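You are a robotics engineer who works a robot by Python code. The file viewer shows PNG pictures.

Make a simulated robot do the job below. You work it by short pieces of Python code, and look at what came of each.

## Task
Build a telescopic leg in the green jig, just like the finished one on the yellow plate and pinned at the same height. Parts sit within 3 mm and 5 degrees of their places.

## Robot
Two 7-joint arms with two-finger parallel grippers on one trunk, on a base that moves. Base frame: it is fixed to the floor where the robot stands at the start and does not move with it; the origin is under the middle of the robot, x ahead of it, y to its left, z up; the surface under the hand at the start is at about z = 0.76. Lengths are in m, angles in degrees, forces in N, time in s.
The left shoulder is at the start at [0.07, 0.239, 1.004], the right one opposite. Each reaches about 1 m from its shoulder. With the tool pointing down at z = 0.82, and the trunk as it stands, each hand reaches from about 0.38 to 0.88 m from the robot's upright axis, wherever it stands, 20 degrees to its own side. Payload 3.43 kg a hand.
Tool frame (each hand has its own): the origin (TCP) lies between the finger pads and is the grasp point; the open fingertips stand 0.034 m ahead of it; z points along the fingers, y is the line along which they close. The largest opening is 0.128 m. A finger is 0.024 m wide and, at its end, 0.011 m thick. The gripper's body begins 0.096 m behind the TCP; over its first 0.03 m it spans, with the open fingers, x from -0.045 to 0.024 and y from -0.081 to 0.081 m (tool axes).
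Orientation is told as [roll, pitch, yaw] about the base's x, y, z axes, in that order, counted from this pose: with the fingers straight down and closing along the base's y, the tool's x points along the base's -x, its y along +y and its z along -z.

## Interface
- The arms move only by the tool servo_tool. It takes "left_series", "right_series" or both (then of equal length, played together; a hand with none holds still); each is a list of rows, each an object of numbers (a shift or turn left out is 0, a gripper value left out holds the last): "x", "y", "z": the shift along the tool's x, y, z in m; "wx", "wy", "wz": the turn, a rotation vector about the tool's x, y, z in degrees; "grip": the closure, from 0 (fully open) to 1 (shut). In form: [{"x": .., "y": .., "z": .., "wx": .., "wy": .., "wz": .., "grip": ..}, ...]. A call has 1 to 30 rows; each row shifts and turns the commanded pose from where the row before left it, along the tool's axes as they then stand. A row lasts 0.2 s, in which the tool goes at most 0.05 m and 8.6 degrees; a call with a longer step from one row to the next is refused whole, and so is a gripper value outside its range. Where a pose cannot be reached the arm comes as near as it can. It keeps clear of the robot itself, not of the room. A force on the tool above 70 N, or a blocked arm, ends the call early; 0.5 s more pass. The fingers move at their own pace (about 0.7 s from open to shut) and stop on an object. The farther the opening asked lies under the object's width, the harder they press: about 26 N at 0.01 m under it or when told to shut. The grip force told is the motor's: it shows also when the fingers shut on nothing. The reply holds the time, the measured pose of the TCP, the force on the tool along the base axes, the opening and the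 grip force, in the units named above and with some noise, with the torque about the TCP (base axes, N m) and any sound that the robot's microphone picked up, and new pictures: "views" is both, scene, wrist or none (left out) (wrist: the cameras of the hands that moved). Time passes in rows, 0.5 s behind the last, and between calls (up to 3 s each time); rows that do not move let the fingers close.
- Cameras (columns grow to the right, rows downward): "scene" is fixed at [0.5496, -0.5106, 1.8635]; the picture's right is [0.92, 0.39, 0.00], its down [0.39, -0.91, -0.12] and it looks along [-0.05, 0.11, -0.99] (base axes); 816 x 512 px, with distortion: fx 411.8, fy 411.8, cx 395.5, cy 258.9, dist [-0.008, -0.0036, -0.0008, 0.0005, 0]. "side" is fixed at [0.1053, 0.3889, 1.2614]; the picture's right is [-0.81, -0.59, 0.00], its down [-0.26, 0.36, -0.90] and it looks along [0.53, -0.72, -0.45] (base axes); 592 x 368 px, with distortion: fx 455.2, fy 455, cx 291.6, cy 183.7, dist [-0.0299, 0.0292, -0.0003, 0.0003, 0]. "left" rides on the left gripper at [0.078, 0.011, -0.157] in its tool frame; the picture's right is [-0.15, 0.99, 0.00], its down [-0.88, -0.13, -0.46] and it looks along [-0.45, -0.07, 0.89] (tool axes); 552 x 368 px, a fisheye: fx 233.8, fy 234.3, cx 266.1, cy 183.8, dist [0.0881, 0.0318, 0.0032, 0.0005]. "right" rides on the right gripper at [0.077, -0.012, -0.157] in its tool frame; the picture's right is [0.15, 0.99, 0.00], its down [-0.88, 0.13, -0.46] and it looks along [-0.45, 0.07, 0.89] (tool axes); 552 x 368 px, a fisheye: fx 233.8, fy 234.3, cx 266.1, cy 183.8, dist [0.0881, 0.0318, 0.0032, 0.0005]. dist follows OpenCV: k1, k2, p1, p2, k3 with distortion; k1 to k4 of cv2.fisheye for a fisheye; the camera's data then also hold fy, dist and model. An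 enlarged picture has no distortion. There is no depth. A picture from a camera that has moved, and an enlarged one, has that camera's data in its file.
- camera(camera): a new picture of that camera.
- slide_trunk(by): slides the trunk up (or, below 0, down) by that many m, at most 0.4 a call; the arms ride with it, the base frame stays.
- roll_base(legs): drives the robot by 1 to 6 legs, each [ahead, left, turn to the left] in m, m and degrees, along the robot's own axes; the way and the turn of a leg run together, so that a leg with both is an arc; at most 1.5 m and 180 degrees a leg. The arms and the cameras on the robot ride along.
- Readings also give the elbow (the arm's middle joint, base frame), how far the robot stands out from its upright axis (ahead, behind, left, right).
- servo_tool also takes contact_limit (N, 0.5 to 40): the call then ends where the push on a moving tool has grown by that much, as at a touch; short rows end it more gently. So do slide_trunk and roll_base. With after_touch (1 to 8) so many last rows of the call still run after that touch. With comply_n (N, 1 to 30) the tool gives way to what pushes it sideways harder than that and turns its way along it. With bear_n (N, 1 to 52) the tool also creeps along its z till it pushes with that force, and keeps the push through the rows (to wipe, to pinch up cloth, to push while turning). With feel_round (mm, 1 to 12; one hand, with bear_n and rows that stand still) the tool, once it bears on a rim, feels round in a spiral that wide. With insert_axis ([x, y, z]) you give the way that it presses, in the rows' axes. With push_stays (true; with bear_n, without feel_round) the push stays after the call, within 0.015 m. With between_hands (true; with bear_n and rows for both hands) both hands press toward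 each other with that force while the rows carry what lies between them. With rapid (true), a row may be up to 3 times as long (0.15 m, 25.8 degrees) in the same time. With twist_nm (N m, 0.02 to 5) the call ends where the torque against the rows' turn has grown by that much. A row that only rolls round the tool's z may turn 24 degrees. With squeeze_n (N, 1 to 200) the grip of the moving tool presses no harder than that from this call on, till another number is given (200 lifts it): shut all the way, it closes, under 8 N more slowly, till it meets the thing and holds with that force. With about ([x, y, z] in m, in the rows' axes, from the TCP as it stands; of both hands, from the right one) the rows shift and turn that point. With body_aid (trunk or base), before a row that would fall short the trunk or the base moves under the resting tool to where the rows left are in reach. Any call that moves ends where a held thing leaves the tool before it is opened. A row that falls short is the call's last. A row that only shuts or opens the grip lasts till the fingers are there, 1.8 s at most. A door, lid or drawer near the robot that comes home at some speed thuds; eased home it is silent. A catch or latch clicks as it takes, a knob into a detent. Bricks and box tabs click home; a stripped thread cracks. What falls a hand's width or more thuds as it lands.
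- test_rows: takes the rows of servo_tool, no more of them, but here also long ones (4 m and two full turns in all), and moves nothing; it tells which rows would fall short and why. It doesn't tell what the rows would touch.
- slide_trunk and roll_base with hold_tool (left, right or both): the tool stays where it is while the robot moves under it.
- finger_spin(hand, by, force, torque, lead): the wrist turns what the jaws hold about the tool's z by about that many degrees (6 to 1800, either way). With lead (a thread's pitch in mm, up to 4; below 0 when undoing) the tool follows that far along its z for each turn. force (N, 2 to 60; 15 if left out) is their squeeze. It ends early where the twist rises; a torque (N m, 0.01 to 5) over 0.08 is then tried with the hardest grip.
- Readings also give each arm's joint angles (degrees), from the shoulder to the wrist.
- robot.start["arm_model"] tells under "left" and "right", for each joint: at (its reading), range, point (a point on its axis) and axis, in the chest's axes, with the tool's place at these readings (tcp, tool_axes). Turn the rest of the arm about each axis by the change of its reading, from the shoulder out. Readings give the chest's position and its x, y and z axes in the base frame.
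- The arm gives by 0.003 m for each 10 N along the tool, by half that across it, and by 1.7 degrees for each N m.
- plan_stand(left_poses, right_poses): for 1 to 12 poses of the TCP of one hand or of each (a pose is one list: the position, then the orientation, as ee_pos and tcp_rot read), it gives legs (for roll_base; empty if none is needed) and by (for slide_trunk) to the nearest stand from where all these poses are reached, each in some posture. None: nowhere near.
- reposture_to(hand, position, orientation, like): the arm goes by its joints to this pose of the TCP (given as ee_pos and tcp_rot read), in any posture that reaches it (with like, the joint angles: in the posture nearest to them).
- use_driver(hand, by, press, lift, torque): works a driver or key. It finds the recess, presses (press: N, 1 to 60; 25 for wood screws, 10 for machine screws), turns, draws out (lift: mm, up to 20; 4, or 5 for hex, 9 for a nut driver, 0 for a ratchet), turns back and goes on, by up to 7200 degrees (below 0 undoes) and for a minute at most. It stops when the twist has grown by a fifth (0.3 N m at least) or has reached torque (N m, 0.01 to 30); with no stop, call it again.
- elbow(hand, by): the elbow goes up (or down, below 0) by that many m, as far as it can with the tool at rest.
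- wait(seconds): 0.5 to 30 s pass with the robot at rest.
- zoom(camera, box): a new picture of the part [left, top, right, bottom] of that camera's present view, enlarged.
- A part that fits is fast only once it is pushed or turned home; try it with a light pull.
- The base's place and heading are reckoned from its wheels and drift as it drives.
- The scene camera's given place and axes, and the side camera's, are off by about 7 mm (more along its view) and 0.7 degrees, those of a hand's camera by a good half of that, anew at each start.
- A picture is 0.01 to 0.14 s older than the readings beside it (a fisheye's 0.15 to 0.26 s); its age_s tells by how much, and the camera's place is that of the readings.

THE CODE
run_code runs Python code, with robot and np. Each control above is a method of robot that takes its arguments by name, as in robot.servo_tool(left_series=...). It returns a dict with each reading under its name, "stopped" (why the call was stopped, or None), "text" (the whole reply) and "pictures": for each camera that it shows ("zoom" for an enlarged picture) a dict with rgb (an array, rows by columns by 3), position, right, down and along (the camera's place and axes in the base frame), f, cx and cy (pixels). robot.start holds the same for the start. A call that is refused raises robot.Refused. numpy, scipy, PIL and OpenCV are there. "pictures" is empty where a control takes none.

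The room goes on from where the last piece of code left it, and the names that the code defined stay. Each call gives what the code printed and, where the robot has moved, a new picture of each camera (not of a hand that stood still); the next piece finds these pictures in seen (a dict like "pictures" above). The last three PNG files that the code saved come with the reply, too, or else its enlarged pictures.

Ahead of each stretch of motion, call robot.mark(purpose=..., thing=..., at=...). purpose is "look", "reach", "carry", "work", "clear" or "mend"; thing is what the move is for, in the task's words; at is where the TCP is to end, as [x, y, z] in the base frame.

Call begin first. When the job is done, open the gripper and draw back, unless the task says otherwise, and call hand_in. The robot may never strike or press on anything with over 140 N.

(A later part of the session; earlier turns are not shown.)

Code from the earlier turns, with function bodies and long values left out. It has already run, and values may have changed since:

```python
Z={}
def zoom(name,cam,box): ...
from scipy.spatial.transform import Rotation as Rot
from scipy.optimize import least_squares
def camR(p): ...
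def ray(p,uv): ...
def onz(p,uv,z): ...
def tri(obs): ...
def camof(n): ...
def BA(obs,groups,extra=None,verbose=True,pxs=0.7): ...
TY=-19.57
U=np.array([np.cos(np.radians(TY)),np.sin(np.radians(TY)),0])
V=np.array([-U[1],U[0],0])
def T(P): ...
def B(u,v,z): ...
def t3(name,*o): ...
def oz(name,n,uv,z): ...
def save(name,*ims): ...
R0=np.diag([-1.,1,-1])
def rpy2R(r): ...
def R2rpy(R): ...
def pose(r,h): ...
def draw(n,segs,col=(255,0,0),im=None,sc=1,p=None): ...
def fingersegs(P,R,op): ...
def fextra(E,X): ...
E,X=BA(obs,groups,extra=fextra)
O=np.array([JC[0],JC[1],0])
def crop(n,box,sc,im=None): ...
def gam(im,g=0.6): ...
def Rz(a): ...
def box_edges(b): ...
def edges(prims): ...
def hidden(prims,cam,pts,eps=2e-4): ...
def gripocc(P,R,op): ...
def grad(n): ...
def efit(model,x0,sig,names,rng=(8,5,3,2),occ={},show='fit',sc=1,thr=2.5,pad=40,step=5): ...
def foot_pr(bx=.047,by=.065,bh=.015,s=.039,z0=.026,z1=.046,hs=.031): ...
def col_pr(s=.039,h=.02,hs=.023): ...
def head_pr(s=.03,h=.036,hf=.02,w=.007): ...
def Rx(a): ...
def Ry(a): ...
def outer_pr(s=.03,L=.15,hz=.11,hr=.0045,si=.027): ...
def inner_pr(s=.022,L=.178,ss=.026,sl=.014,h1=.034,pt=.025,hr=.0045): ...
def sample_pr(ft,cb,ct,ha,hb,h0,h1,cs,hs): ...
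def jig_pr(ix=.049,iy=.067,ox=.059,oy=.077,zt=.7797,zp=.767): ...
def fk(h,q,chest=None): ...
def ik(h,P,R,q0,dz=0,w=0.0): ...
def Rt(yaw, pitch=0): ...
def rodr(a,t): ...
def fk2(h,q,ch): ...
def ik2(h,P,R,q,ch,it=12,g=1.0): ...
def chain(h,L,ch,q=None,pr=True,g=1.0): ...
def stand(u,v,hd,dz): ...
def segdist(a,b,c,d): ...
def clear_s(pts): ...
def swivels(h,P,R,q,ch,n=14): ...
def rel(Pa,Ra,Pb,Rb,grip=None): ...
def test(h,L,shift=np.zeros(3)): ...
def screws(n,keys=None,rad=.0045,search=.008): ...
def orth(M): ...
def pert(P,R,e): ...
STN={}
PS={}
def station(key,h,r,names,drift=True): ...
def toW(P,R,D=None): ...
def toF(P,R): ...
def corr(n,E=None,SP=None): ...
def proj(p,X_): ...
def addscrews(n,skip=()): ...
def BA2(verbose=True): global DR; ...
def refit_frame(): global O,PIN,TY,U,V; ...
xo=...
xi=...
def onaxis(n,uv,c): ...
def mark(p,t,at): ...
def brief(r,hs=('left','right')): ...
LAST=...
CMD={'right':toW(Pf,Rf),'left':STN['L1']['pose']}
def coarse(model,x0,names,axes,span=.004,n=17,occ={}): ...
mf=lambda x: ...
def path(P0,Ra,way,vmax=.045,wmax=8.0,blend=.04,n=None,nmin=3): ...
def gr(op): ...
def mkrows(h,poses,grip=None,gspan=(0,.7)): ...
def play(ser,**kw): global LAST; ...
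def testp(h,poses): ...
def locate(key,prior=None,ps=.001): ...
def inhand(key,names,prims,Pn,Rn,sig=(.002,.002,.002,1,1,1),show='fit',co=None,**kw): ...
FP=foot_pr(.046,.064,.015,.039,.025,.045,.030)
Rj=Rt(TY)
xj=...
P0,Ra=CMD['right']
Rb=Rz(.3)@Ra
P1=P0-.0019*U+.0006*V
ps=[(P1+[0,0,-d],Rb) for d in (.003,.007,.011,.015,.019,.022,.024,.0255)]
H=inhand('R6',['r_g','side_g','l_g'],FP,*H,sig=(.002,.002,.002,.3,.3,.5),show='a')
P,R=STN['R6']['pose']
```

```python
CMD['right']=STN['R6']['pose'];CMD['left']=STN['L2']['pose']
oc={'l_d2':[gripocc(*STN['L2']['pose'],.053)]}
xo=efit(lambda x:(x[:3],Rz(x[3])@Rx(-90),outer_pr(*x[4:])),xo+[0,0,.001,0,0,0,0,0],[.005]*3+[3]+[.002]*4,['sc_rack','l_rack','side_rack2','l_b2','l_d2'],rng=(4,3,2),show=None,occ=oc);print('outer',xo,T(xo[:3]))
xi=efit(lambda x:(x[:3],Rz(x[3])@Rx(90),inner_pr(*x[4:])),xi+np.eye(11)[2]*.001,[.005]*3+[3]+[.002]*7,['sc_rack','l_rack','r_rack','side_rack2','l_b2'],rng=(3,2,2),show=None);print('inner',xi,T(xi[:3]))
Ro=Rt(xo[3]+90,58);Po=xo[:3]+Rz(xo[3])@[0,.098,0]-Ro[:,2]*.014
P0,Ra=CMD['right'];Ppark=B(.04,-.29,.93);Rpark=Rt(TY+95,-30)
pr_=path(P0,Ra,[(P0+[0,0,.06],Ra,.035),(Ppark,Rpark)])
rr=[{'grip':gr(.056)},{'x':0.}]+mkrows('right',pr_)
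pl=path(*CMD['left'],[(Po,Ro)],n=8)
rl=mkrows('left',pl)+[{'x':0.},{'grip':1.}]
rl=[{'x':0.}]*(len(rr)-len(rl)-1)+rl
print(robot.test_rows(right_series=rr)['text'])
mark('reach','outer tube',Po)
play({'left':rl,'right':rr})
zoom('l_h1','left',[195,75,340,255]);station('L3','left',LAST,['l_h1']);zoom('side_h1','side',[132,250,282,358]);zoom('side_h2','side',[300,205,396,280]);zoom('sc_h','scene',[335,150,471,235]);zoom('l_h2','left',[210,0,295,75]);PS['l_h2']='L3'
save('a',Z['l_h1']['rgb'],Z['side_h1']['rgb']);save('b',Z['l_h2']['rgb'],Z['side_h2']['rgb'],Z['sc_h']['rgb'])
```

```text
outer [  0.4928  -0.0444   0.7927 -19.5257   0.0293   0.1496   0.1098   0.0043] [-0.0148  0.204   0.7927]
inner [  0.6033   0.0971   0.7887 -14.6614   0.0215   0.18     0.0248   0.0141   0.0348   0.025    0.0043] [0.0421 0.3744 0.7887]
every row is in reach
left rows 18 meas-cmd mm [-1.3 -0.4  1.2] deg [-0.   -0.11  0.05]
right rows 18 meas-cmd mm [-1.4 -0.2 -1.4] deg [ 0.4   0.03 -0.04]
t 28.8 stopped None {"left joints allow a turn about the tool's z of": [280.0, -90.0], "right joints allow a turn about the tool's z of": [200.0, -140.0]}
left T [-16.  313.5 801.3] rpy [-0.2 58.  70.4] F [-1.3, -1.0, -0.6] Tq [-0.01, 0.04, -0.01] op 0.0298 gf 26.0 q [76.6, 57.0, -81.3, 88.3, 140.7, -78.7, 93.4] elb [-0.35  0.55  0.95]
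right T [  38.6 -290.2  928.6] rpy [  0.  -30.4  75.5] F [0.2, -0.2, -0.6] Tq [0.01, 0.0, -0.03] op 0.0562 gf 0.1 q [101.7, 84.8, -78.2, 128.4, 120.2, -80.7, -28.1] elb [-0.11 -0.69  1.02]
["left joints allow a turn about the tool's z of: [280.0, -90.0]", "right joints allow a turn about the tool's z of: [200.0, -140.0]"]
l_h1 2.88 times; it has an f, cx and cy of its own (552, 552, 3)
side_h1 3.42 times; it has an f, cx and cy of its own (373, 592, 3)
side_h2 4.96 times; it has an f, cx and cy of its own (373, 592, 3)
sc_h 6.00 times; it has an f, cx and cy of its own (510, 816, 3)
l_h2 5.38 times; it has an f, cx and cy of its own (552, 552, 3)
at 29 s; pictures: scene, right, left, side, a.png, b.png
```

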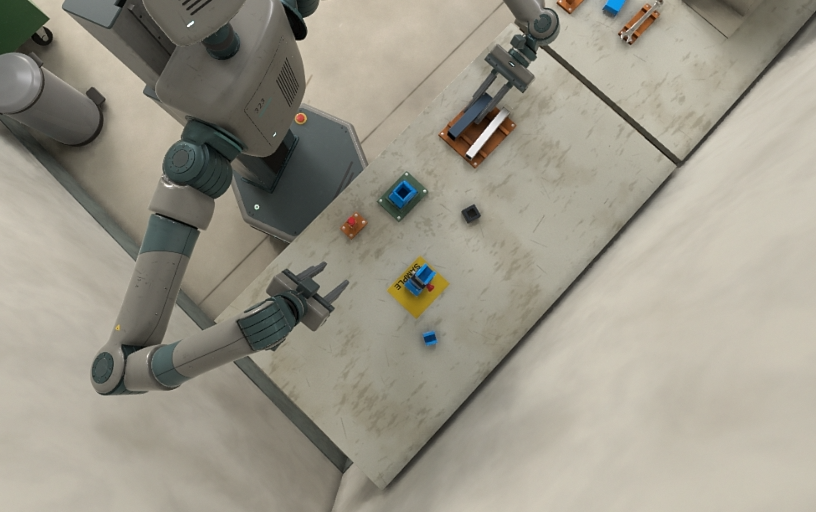

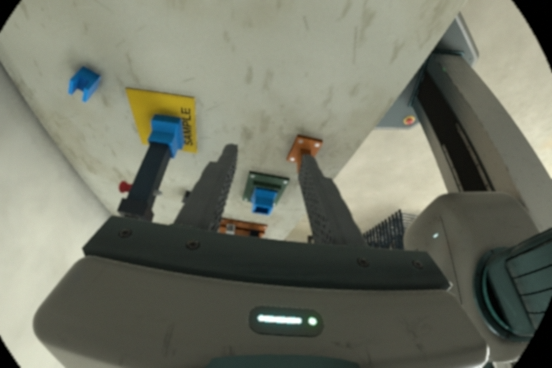

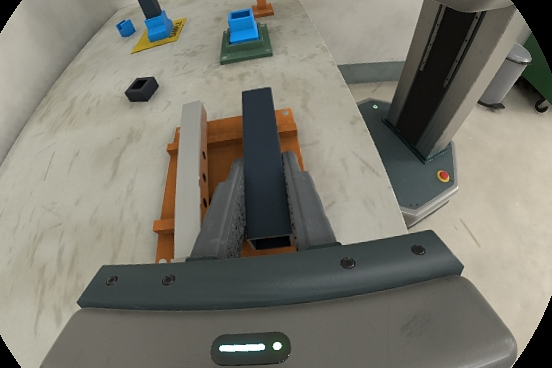

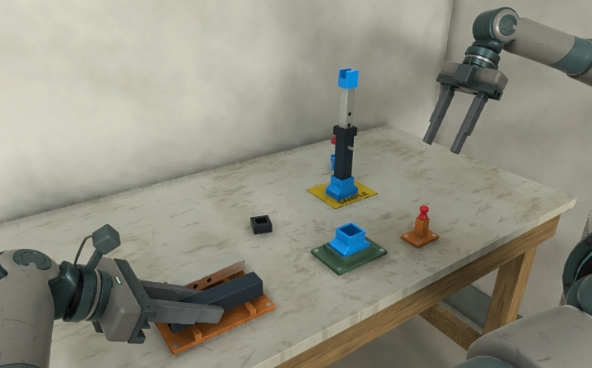

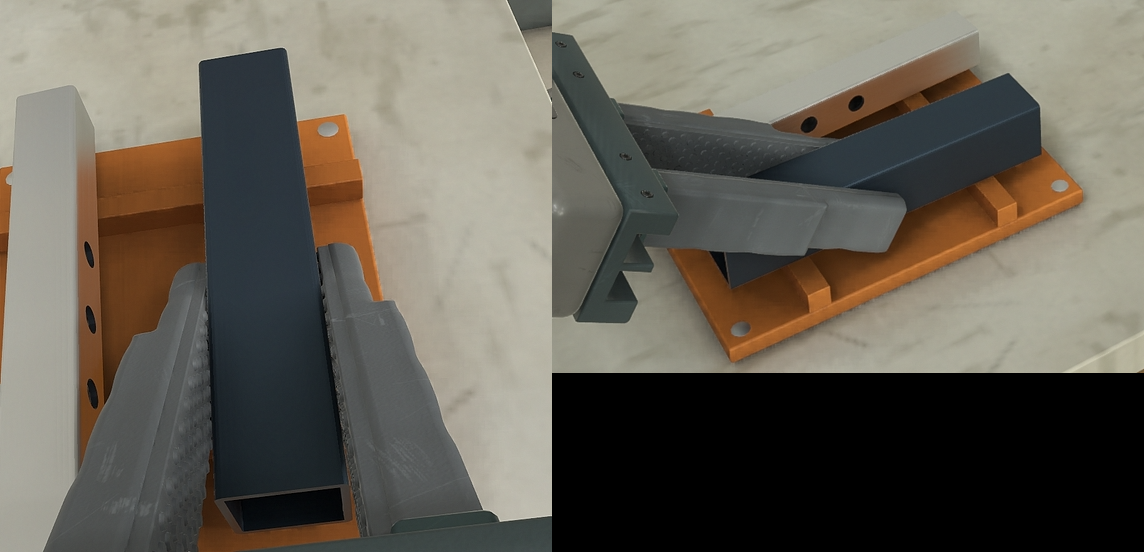

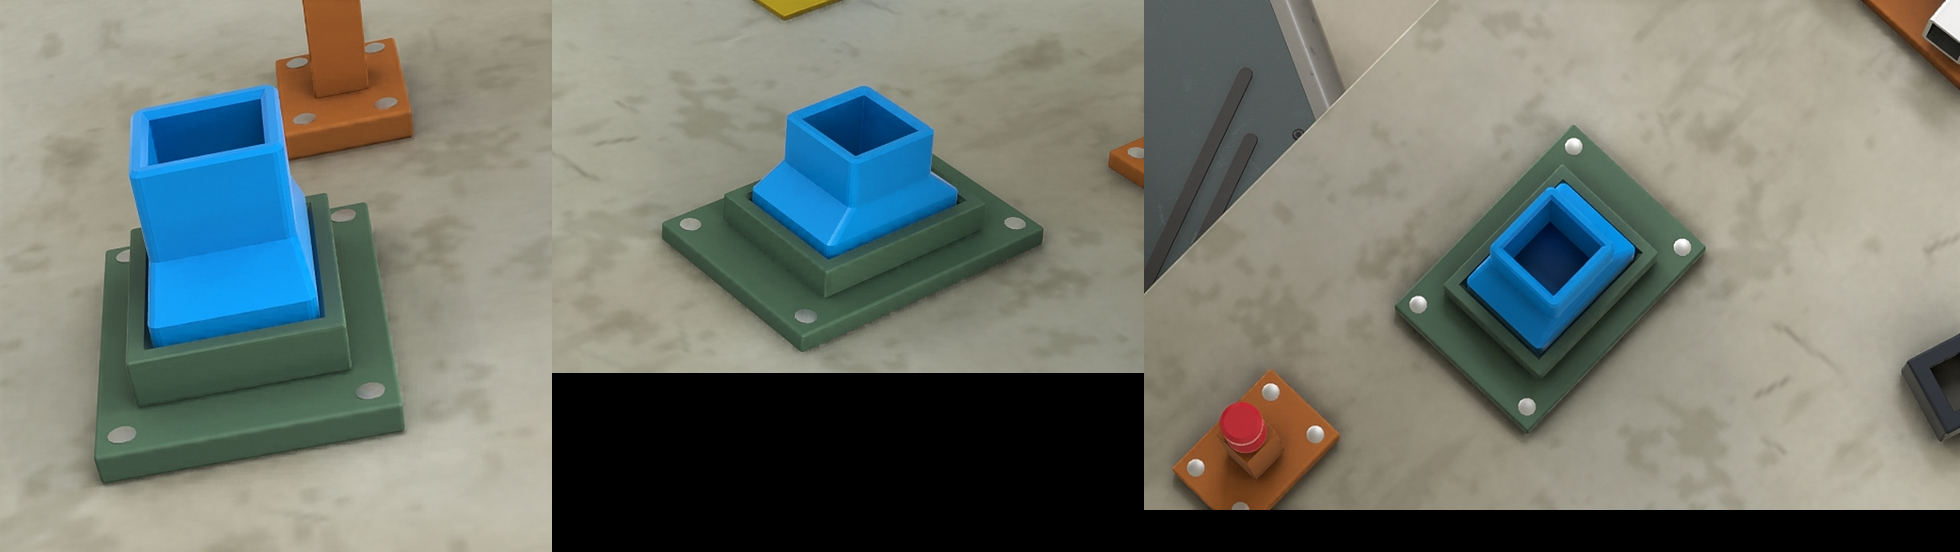

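```python
locate('L3',CMD['left'])
JOCC=(O,Rz(TY),[('occ',0,0,.059,.077,.76,.78)])
FT=[('box',0,0,.046,.064,0.005,.015),('box',0,0,.039,.039,.025,.045),('occ',0,0,.039,.043,0,.025),('rect',.0305,.0305,.044)]
nm=['l_h2','side_h2','sc_h']
xF=efit(lambda x:(x[:3],Rz(x[3]),FT),[*O[:2],.767,TY],[.002,.002,.002,1],nm,rng=(4,3,2),occ={n:[JOCC] for n in nm},show='c',sc=.8);print('foot',xF,T(xF[:3])*1000)
OP=outer_pr(.0295,.15,.11,.0044)
P,R=STN['L3']['pose'];Ht=inhand('L3',['l_h1','side_h1'],OP,R.T@(xo[:3]-P),R.T@Rz(xo[3])@Rx(-90),show=None)
def toolfor(Pobj,Robj,H): R=Robj@H[1].T;return Pobj-R@H[0],R
CMD['left']=STN['L3']['pose'];P0,Ra=CMD['left']
Pe,Re=toolfor(np.r_[xF[:2],.822],Rz(xF[3]),Ht);print(T(Pe),R2rpy(Re))
ps=path(P0,Ra,[(P0+[0,0,.055],Rt(TY+90,50),.04),(Pe+.025*V+[0,0,.022],Rt(TY+90,-27),.03),(Pe,Re)],vmax=.035,wmax=7)
t=robot.test_rows(left_series=mkrows('left',ps+[(Pe-[0,0,.05],Re)]));print(len(ps),t['text'])
if 'every row' in t['text']:
    mark('carry','outer tube',Pe-[0,0,.043])
    play({'left':mkrows('left',ps)})
```

```text
L3 ['R4', 'J1', 'J2', 'J4', 'P1', 'P2', 'P3', 'P4'] res [ 0.4 -0.2 -1.6  0.2  0.3 -0.4 -0.1 -0.3 -0.3  0.2  1.4 -0.2 -0.5 -0.1  0.5  0.6] T [-15.2 313.  801.9] [-0.21 57.98 70.27] vs cmd [-0.5 -0.9  1.8]
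foot [  0.4387  -0.2411   0.7675 -19.1531] [ -0.108    0.5601 767.5397]
inhand [0.12 0.04 0.15] [-0.35 -0.05 -1.94]
[-0.0002 -0.0094  0.9308] [  0.0851 -32.3712  72.6241]
16 every row is in reach
left rows 16 meas-cmd mm [ 0.4 -0.5 -1.3] deg [-0.37 -0.17 -0.16]
t 32.6 stopped None {"left joints allow a turn about the tool's z of": [340.0, -10.0]}
left T [  0.2  -9.8 929.5] rpy [ -0.1 -32.   72.6] F [-0.7, 0.0, -2.8] Tq [-0.03, 0.0, 0.01] op 0.0298 gf 25.6 q [129.2, -10.2, -110.4, 95.6, 120.3, -94.7, 163.3] elb [-0.13  0.15  1.26]
["left joints allow a turn about the tool's z of: [340.0, -10.0]"]
at 33 s; pictures: scene, left, side, c.png
```

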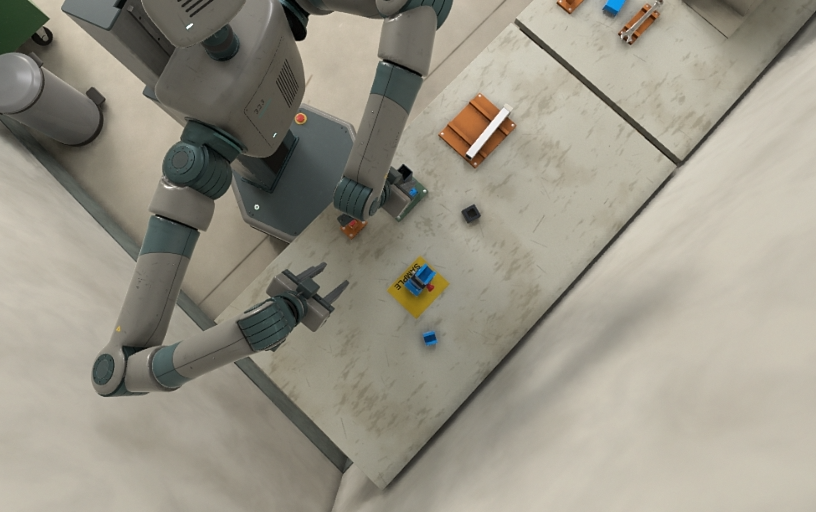

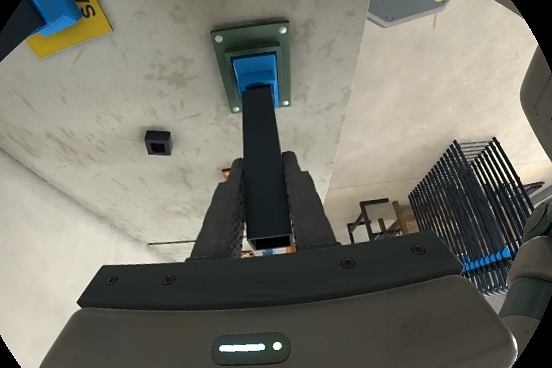

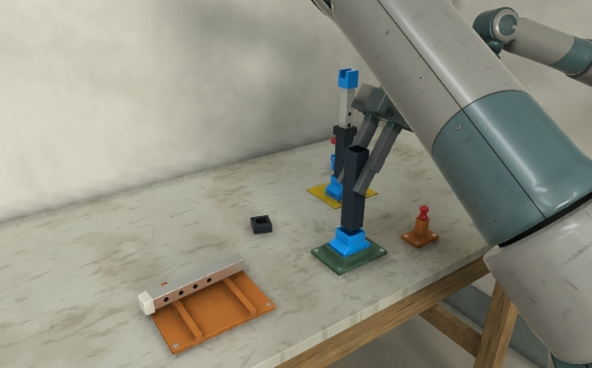

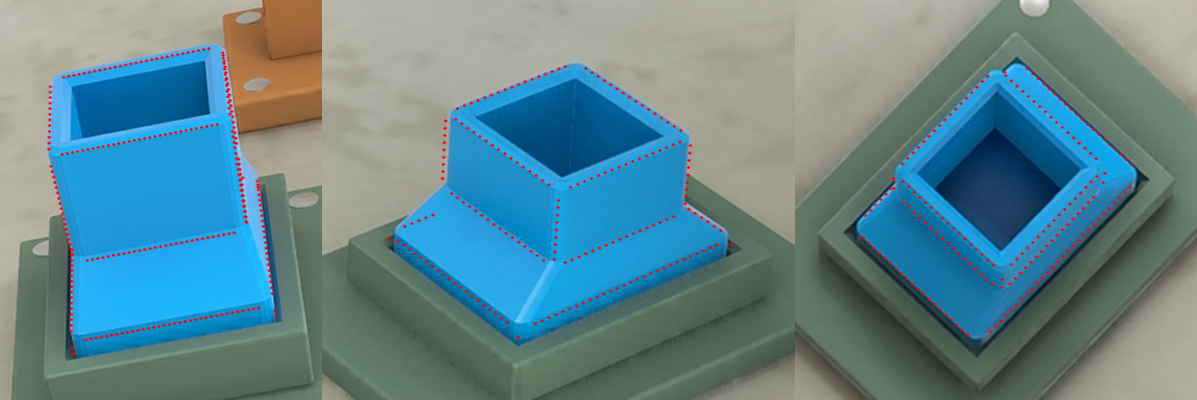

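```python
zoom('l_i1','left',[200,15,300,120]);zoom('l_i2','left',[195,75,340,255]);station('L4','left',LAST,['l_i1','l_i2'])
zoom('side_i1','side',[300,200,396,275]);zoom('side_i2','side',[305,138,401,205]);zoom('sc_i','scene',[335,150,471,235]);zoom('r_i','right',[232,160,307,240]);zoom('r_i2','right',[235,125,335,215]);station('R7','right',LAST,['r_i','r_i2'])
locate('L4',CMD['left']);locate('R7',CMD['right'])
Hn=(Ro.T@(xo[:3]-Po),Ro.T@Rz(xo[3])@Rx(-90))
OP2=OP+[('rect',.0265,.0265,.15)]
Ht=inhand('L4',['l_i1','l_i2','side_i1','side_i2','sc_i','r_i'],OP2,Ht[0],Hn[1],sig=(.002,.002,.002,1,.3,.2),show='a',sc=.7)
P,R=STN['L4']['pose'];print(T(P+R@Ht[0])*1000,Rot.from_matrix(Rz(-TY)@R@Ht[1]).as_euler('xyz',degrees=True))
save('b',gam(Z['l_i1']['rgb']),gam(Z['side_i1']['rgb']),gam(Z['r_i']['rgb']));save('c',gam(crop('sc_i',[250,60,600,440],2.5)))
```

```text
l_i1 4.22 times; it has an f, cx and cy of its own (552, 552, 3)
l_i2 2.88 times; it has an f, cx and cy of its own (552, 552, 3)
side_i1 4.96 times; it has an f, cx and cy of its own (373, 592, 3)
side_i2 5.56 times; it has an f, cx and cy of its own (373, 592, 3)
sc_i 6.00 times; it has an f, cx and cy of its own (510, 816, 3)
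r_i 6.78 times; it has an f, cx and cy of its own (552, 552, 3)
r_i2 5.35 times; it has an f, cx and cy of its own (552, 552, 3)
L4 ['J1', 'J2', 'J3', 'J4', 'J1', 'J2'] res [ 0.1  0.5 -0.3 -0.4  0.2 -0.6 -0.4  0.1  0.4  0.5  0.1 -0.1] T [  0.4 -10.9 929.6] [  0.04 -32.06  72.49] vs cmd [ 0.6 -1.5 -1.2]
R7 ['J2', 'J3', 'J4', 'J2', 'J3', 'J4', 'P2', 'P3', 'P4'] res [-0.4 -0.   1.1 -0.1 -0.9 -0.1 -0.3  0.3  0.9  0.7 -0.4 -0.  -0.5 -0.3  0.6  0.2  0.1 -0.8] T [  39.8 -292.2  928.5] [ -0.23 -30.14  75.46] vs cmd [-0.2 -2.2 -1.5]
inhand [-0.23 -0.07  0.07] [ 0.21 -0.04 -0.47]
[  0.3406  -1.6455 820.8328] [ 0.2627 -0.0069  1.5422]
at 33 s; pictures: a.png, b.png, c.png
```

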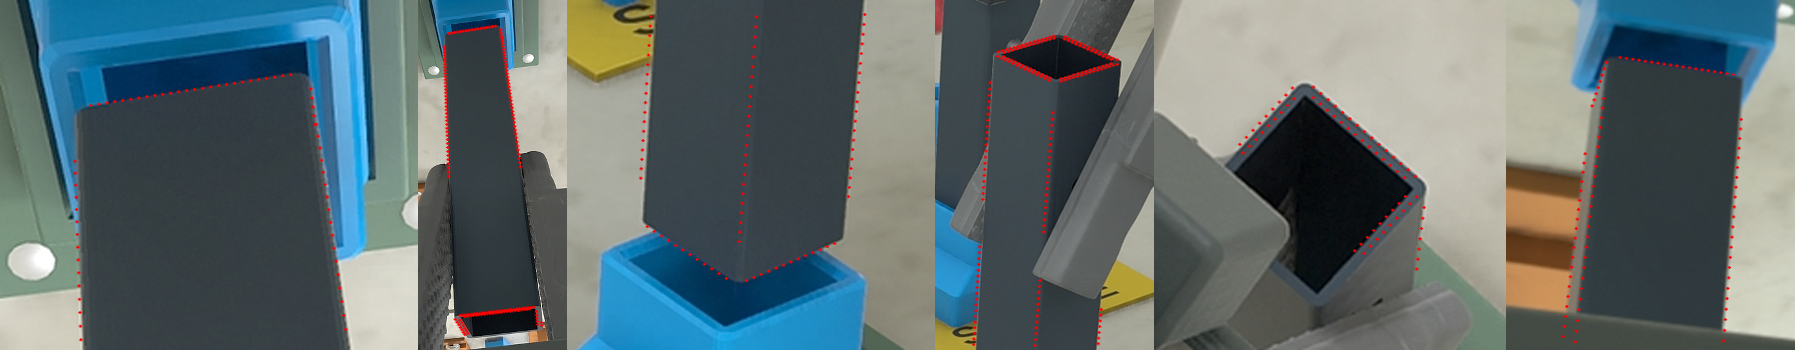

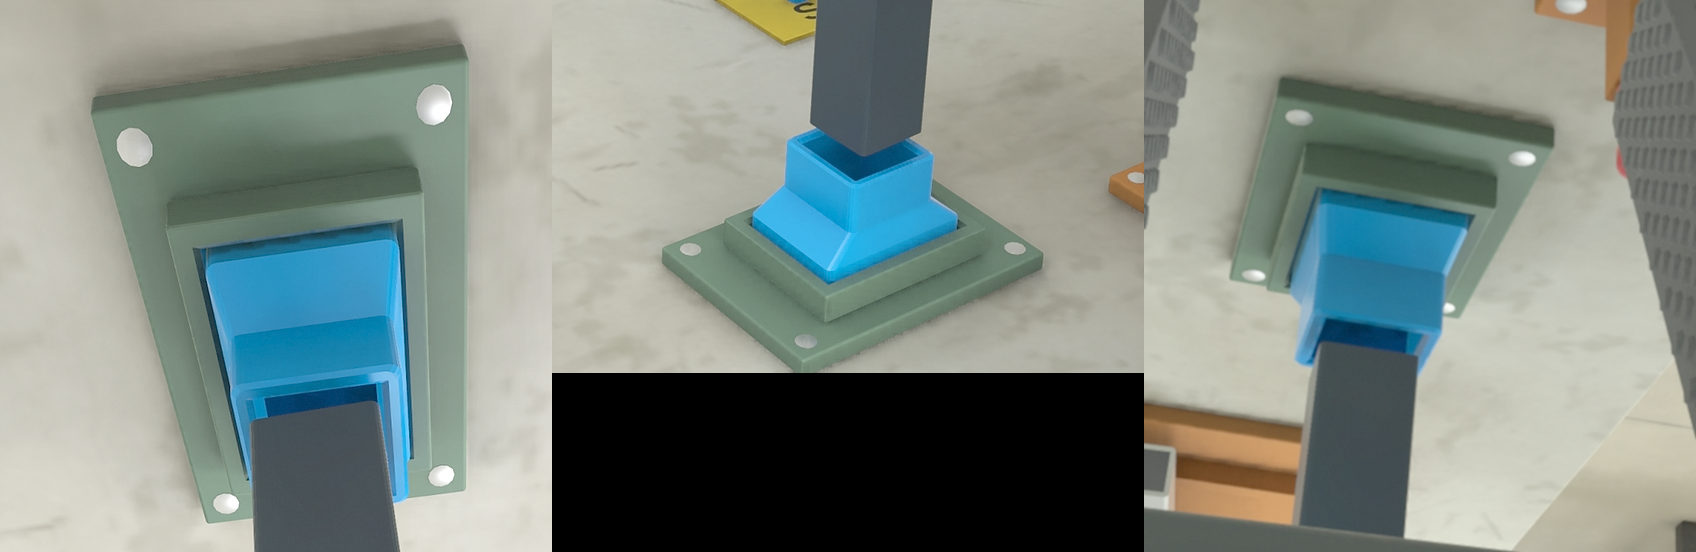

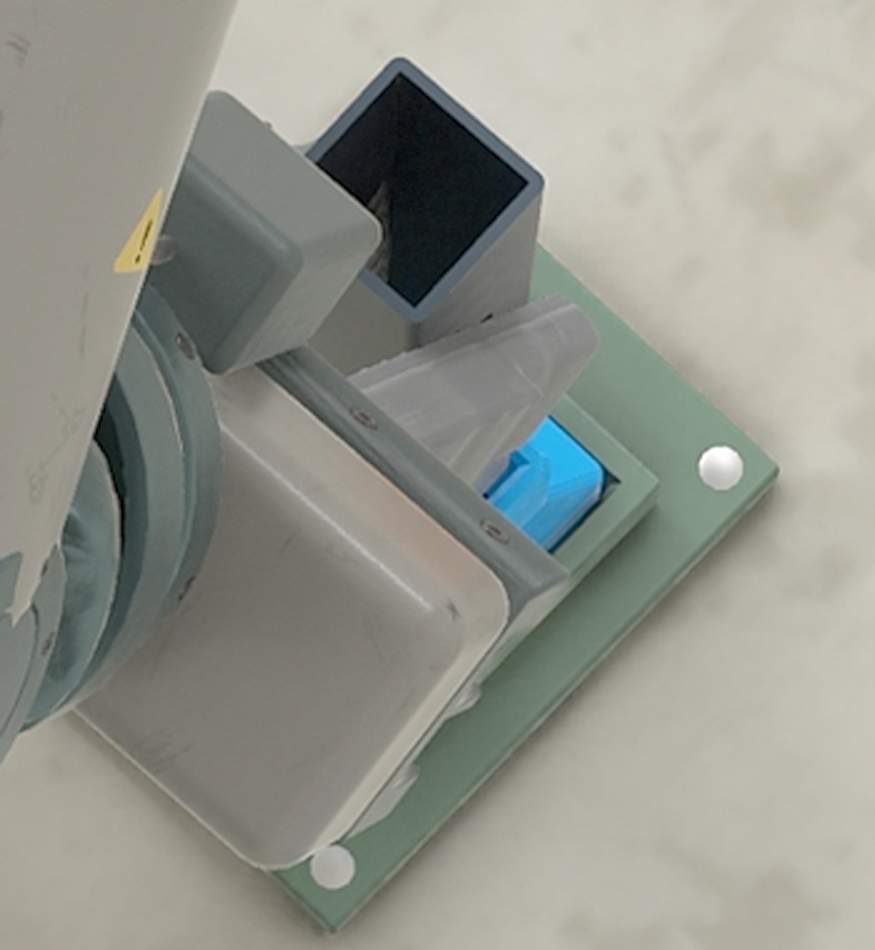

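```python
CMD['left']=STN['L4']['pose'];CMD['right']=STN['R7']['pose']
FC=B(-.0001,.0004,0);Rf_=Rz(TY-.1)
ps=[toolfor(FC+[0,0,z],Rf_,Ht) for z in (.819,.8155,.812,.808,.804,.800,.796,.792,.788,.785,.782,.7795,.778)]
mark('work','outer tube',ps[-2][0])
play({'left':mkrows('left',ps)},contact_limit=12)
def look_outer(tag):
    zoom('l_'+tag+'1','left',[195,25,310,140]);zoom('l_'+tag+'2','left',[195,75,340,255]);station('L'+tag,'left',LAST,['l_'+tag+'1','l_'+tag+'2'])
    zoom('side_'+tag+'1','side',[300,200,396,275]);zoom('side_'+tag+'2','side',[305,150,401,215]);zoom('sc_'+tag,'scene',[335,150,471,235])
    locate('L'+tag)
    Hh=inhand('L'+tag,['l_'+tag+'2','side_'+tag+'1','side_'+tag+'2','sc_'+tag],OP2,*Ht,sig=(.002,.002,.003,1,.3,.2),show='a',sc=.9,co=[2],more=[(O,Rz(TY),[('occ',0,0,.039,.039,.76,.813)])])
    P,R=STN['L'+tag]['pose'];print(T(P+R@Hh[0])*1000,Rot.from_matrix(Rz(-TY)@R@Hh[1]).as_euler('xyz',degrees=True));return Hh
look_outer('j')
```

```text
left rows 13 meas-cmd mm [0.7 0.2 2.3] deg [0.41 0.13 0.3 ]
t 35.5 stopped None {"left joints allow a turn about the tool's z of": [340.0, -10.0]}
left T [  0.3  -8.2 889.1] rpy [  0.2 -32.2  71.1] F [0.5, -0.5, 1.1] Tq [-0.03, -0.06, -0.01] op 0.0298 gf 26.3 q [126.1, -11.1, -112.5, 97.9, 117.2, -91.6, 165.2] elb [-0.12  0.14  1.23]
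["left joints allow a turn about the tool's z of: [340.0, -10.0]"]
l_j1 4.01 times; it has an f, cx and cy of its own (552, 552, 3)
l_j2 2.88 times; it has an f, cx and cy of its own (552, 552, 3)
side_j1 4.96 times; it has an f, cx and cy of its own (373, 592, 3)
side_j2 5.73 times; it has an f, cx and cy of its own (373, 592, 3)
sc_j 6.00 times; it has an f, cx and cy of its own (510, 816, 3)
Lj ['J1', 'J2', 'J3', 'J4', 'J1', 'J2'] res [-0.2  0.4 -0.  -0.5 -0.1 -0.4 -0.3 -0.1  0.2  0.9  0.6  0.2] T [  0.7  -9.3 888.9] [  0.27 -32.2   71.  ] vs cmd [ 1.1 -0.9  2.1]
inhand [-0.89 -0.99  0.19] [-0.3   0.27  1.21]
[ -0.309   -0.7315 780.3315] [0.1183 0.4533 1.386 ]
at 36 s; pictures: scene, left, side, a.png
```

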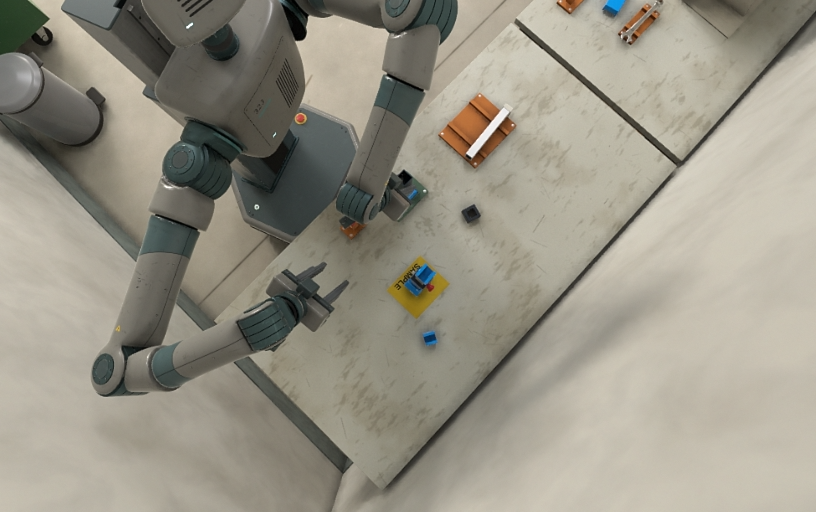

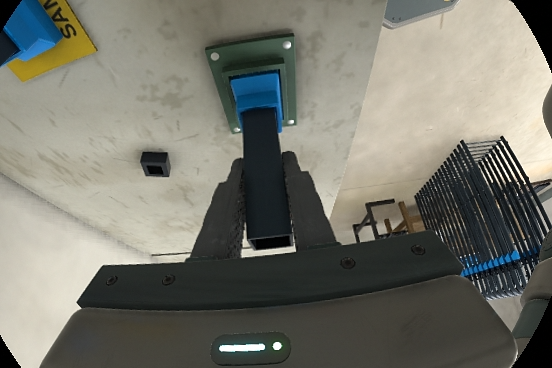

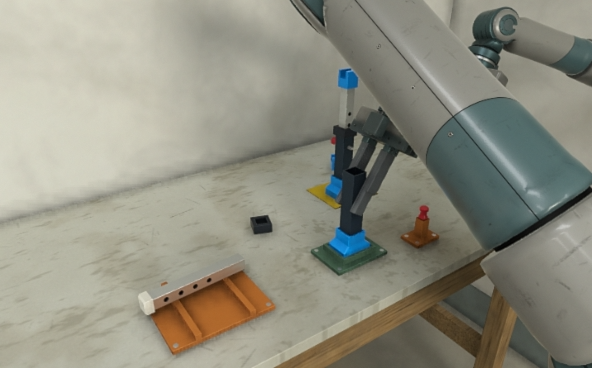

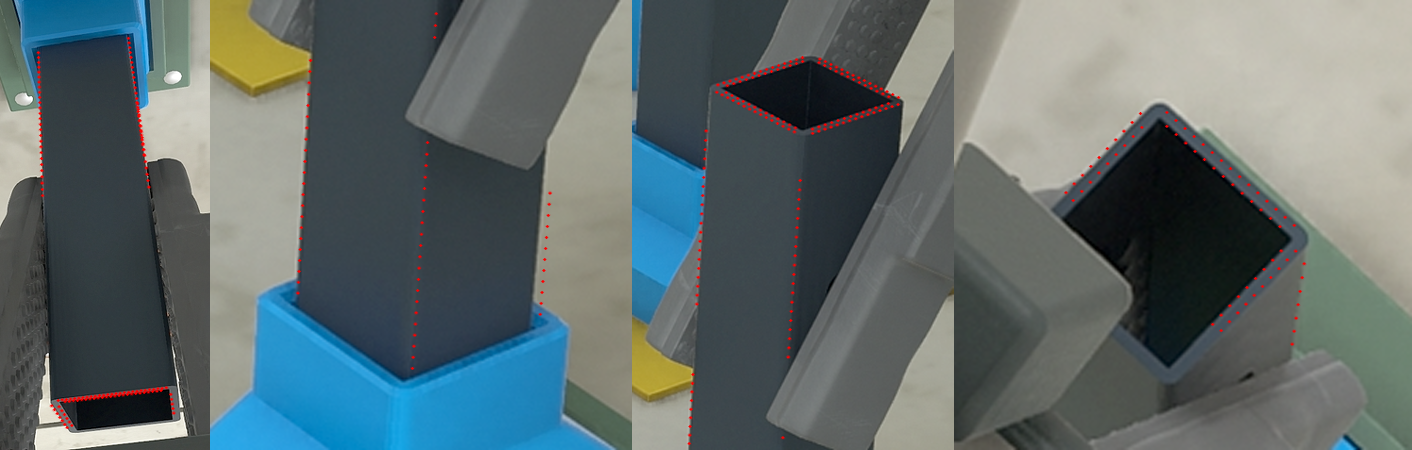

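```python
def give(R,F): return R@(np.array([.00015,.00015,.0003])*(R.T@F))
P0,Ra=CMD['left'];Pseat=P0.copy();d=give(Ra,np.array([0,0,-24.]));print(d@Rz(TY)*1000)
ps=[(P0+d*s,Ra) for s in (.25,.5,.75,1,1,1)]
play({'left':mkrows('left',ps)})
look_outer('k')
```

```text
[-0.0124  1.612  -6.2007]
left rows 6 meas-cmd mm [-0.1 -0.1  7.9] deg [ 0.11 -0.13  0.24]
t 36.8 stopped None {'left_mean force': [-1.29, -2.4, 15.86], 'right_mean force': [0.29, -0.12, -0.05], "left joints allow a turn about the tool's z of": [340.0, -10.0], 'heard': 'snap'}
left T [ -0.5  -6.9 888.5] rpy [ -0.1 -31.9  71.2] F [-0.8, -2.4, 16.2] Tq [-0.08, 0.07, 0.01] op 0.0298 gf 25.9 q [125.9, -10.9, -112.6, 98.0, 117.0, -91.4, 165.2] elb [-0.12  0.15  1.24]
['left_mean force: [-1.29, -2.4, 15.86]', 'right_mean force: [0.29, -0.12, -0.05]', "left joints allow a turn about the tool's z of: [340.0, -10.0]", 'heard: snap']
l_k1 4.01 times; it has an f, cx and cy of its own (552, 552, 3)
l_k2 2.88 times; it has an f, cx and cy of its own (552, 552, 3)
side_k1 4.96 times; it has an f, cx and cy of its own (373, 592, 3)
side_k2 5.73 times; it has an f, cx and cy of its own (373, 592, 3)
sc_k 6.00 times; it has an f, cx and cy of its own (510, 816, 3)
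Lk ['J1', 'J2', 'J3', 'J4', 'J1', 'J2'] res [-0.2  0.5  0.5 -0.2 -0.1 -0.3 -0.6 -0.4  0.3  0.7  0.4  0.2] T [  0.3  -8.7 887.7] [  0.05 -31.91  71.14] vs cmd [ 0.7 -2.   7.1]
inhand [-0.94 -0.8   0.32] [-0.18  0.35  1.11]
[ -0.4241  -0.5562 779.2861] [-0.0554  0.3548  1.3121]
at 37 s; pictures: scene, side, a.png
```

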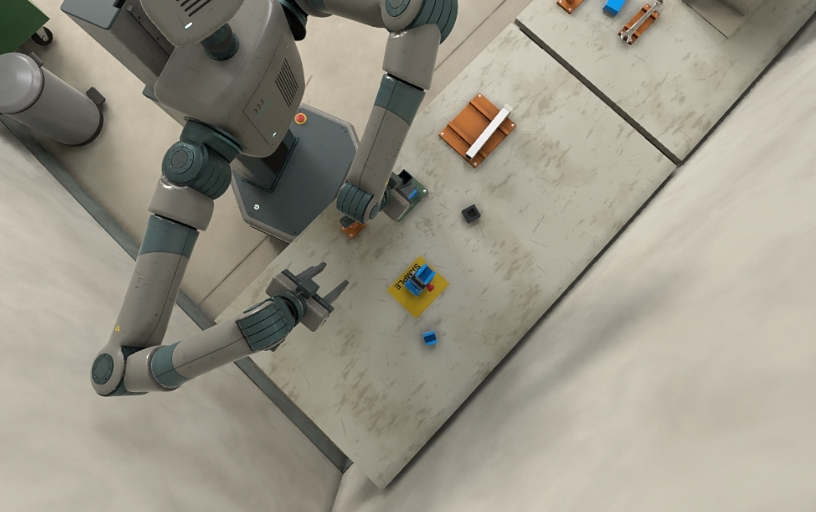

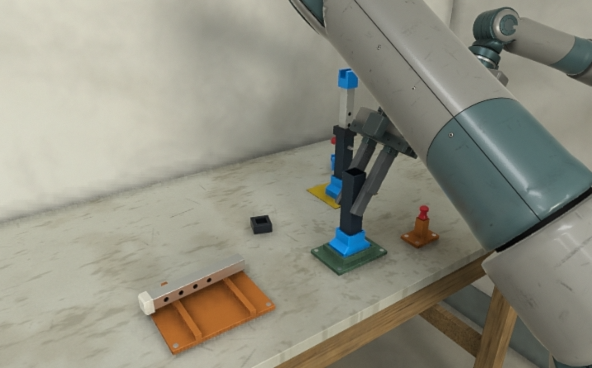

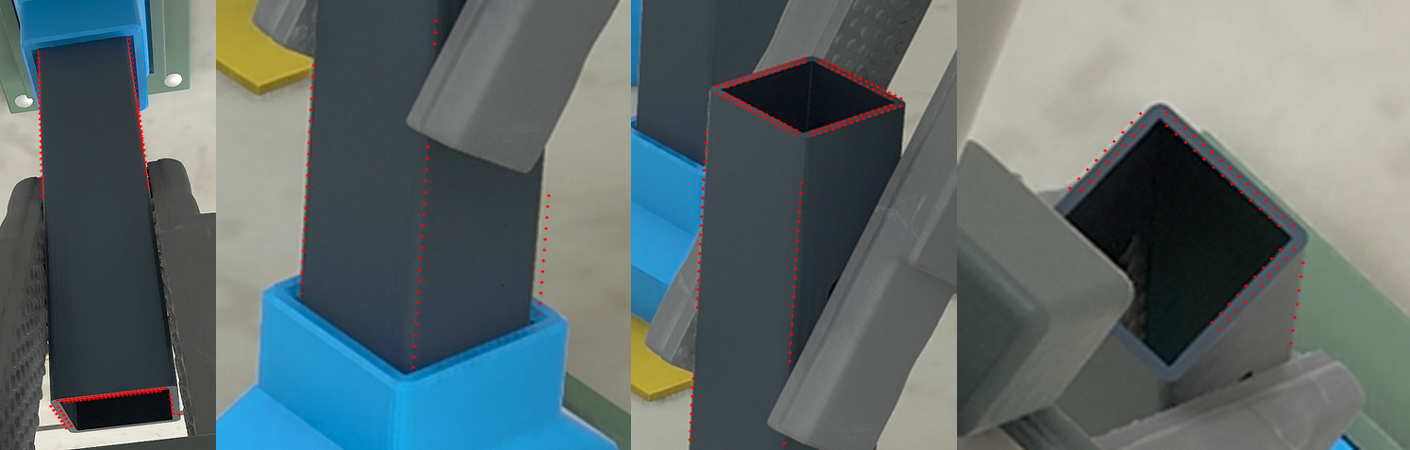

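```python
Ra=CMD['left'][1]
ps=[(Pseat+[0,0,z],Ra) for z in (-.002,.002,.005,.005,.005)]
play({'left':mkrows('left',ps)})
zoom('side_m','side',[300,200,396,275])
save('a',crop('side_k1',[180,100,440,320],3),crop('side_m',[180,100,440,320],3))
```

```text
left rows 5 meas-cmd mm [ 1.5  2.3 -1.4] deg [0.21 0.04 0.25]
t 37.9 stopped None {'left_mean force': [-0.27, -0.34, -2.94], 'right_mean force': [-0.14, 0.08, -0.22], "left joints allow a turn about the tool's z of": [340.0, -10.0]}
left T [  1.2  -6.1 890.4] rpy [  0.1 -32.   71.1] F [1.0, -0.8, -3.9] Tq [-0.06, 0.01, -0.03] op 0.0298 gf 26.0 q [126.2, -10.9, -112.2, 97.7, 117.3, -91.9, 164.9] elb [-0.12  0.15  1.24]
['left_mean force: [-0.27, -0.34, -2.94]', 'right_mean force: [-0.14, 0.08, -0.22]', "left joints allow a turn about the tool's z of: [340.0, -10.0]"]
side_m 4.96 times; it has an f, cx and cy of its own (373, 592, 3)
at 38 s; pictures: scene, left, side, a.png
```

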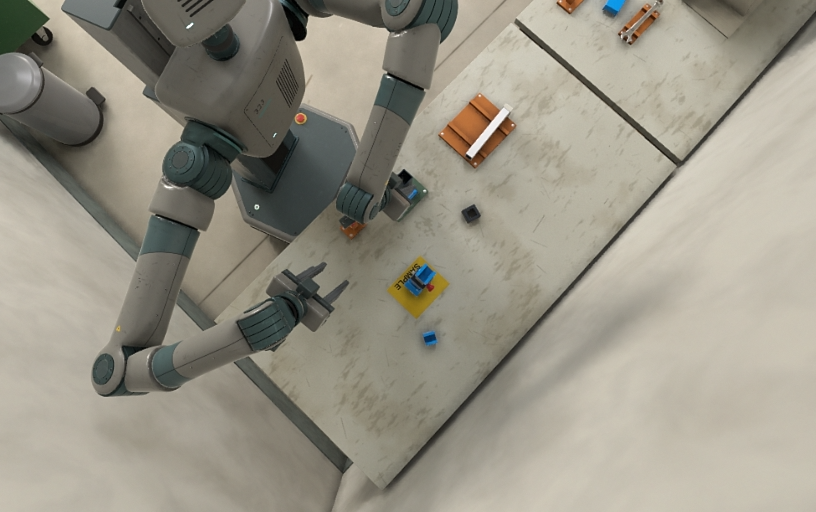

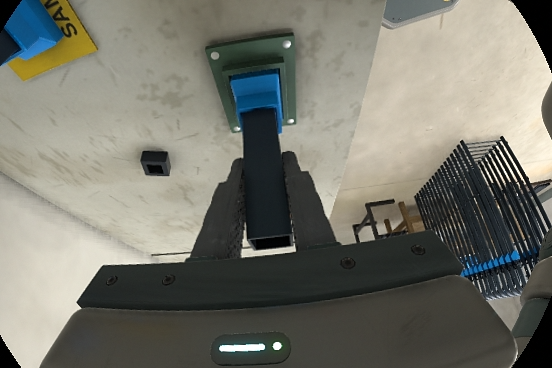

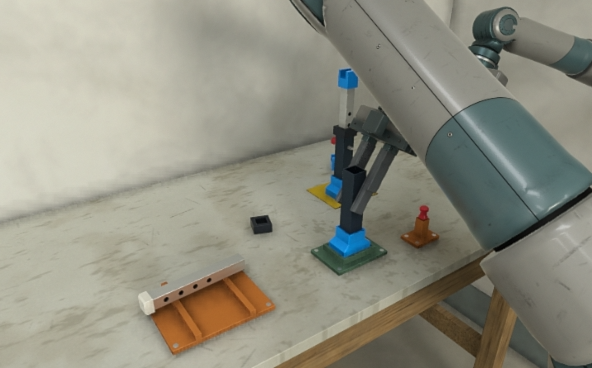

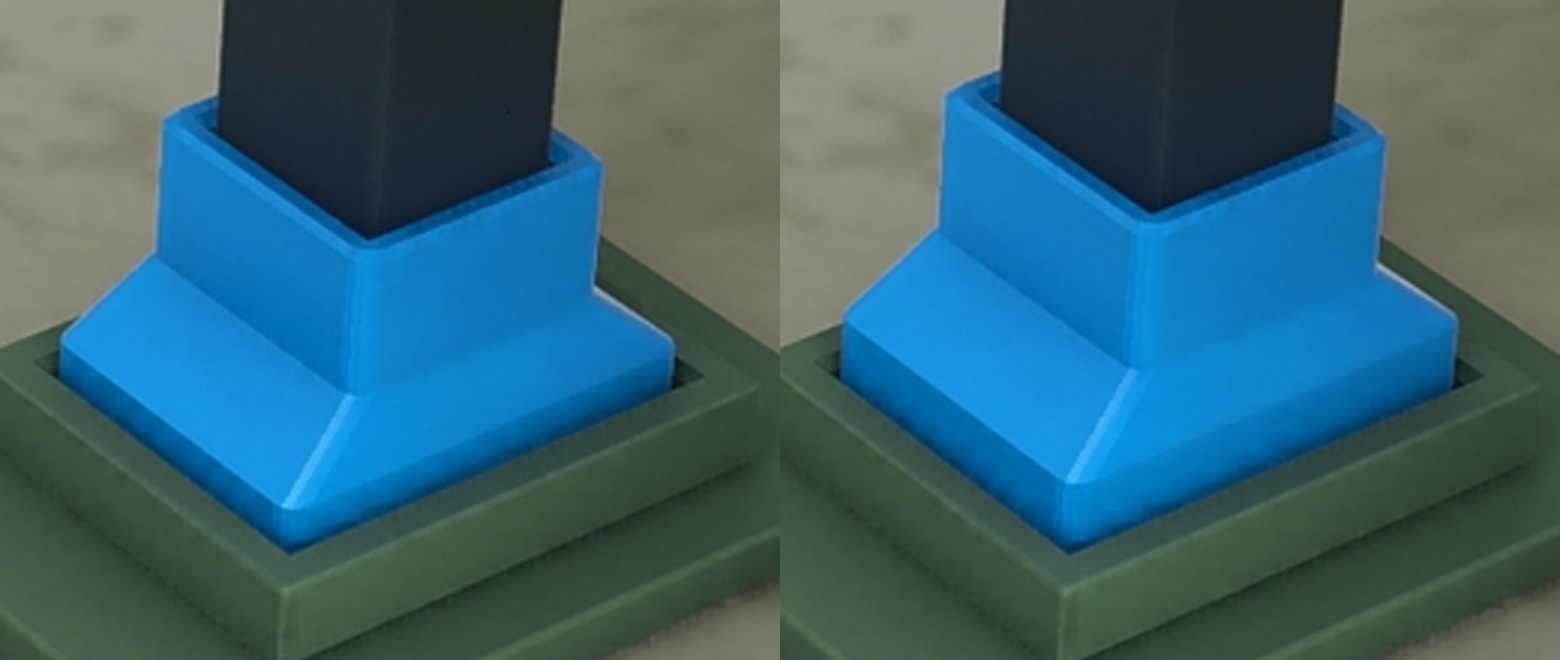

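```python
Ra=CMD['left'][1]
Pd=Pseat+[0,0,.0008]
mark('clear','outer tube',Pd+[0,0,.09]+.03*V)
Ri=Rt(xi[3]+90,-30);SG=.120
Pi=xi[:3]+Rz(xi[3])@[0,-SG,0]-Ri[:,2]*.022
pa=[(Pseat+[0,0,.0025],Ra),(Pd,Ra),(Pd,Ra)]
pb=path(Pd,Ra,[(Pd+[0,0,.095]+.03*V,Ra,.025),(Pi+[0,0,.13]-.02*V,Ri,.05),(Pi+[0,0,.045]-.008*V,Ri)],vmax=.04)
rows=mkrows('left',pa+[(Pd,Ra)]+pb);rows[3]['grip']=gr(.05)
for k in('x','y','z','wx','wy','wz'): rows[3][k]=0.;rows[2][k]=0.
t=robot.test_rows(left_series=rows);print(len(rows),t['text']);print(np.round([T(p) for p,_ in pb],3))
if 'every row' in t['text']:
    play({'left':rows})
    zoom('l_n1','left',[190,95,350,255]);zoom('l_n2','left',[150,0,400,140]);station('Ln','left',LAST,['l_n1','l_n2']);zoom('side_n','side',[300,160,396,275]);zoom('side_n2','side',[305,150,401,215]);zoom('sc_n','scene',[335,140,471,225])
    locate('Ln',CMD['left'])
    save('a',Z['l_n1']['rgb'],Z['side_n']['rgb'],Z['sc_n']['rgb'])
```

```text
16 every row is in reach
[[-0.    -0.003  0.904]
 [-0.     0.007  0.937]
 [ 0.     0.021  0.971]
 [ 0.007  0.049  0.976]
 [ 0.017  0.085  0.968]
 [ 0.026  0.122  0.96 ]
 [ 0.036  0.158  0.952]
 [ 0.045  0.193  0.943]
 [ 0.051  0.217  0.924]
 [ 0.053  0.23   0.893]
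 [ 0.053  0.234  0.866]
 [ 0.053  0.236  0.853]]
left rows 16 meas-cmd mm [-0.9  1.9  0.4] deg [0.29 0.11 0.07]
t 41.9 stopped None {"left joints allow a turn about the tool's z of": [320.0, -30.0]}
left T [ 52.3 237.8 853.1] rpy [  0.1 -30.3  75.4] F [0.0, 0.1, 0.0] Tq [-0.02, -0.01, 0.01] op 0.0499 gf 0.2 q [121.6, 13.4, -125.8, 101.1, 102.3, -86.4, 150.2] elb [-0.16  0.33  1.21]
["left joints allow a turn about the tool's z of: [320.0, -30.0]"]
l_n1 3.23 times; it has an f, cx and cy of its own (552, 552, 3)
l_n2 1.76 times; it has an f, cx and cy of its own (552, 552, 3)
side_n 3.24 times; it has an f, cx and cy of its own (373, 592, 3)
side_n2 5.73 times; it has an f, cx and cy of its own (373, 592, 3)
sc_n 6.00 times; it has an f, cx and cy of its own (510, 816, 3)
Ln ['R1', 'R2', 'R1', 'R2', 'R3', 'R4'] res [-0.1  0.6  0.  -0.   0.6  0.5 -0.1  0.2 -0.3 -0.5  0.1 -0.6] T [ 52.6 234.6 855.1] [  0.2  -30.33  75.28] vs cmd [-0.6 -1.3  2.3]
at 42 s; pictures: scene, left, side, a.png
```

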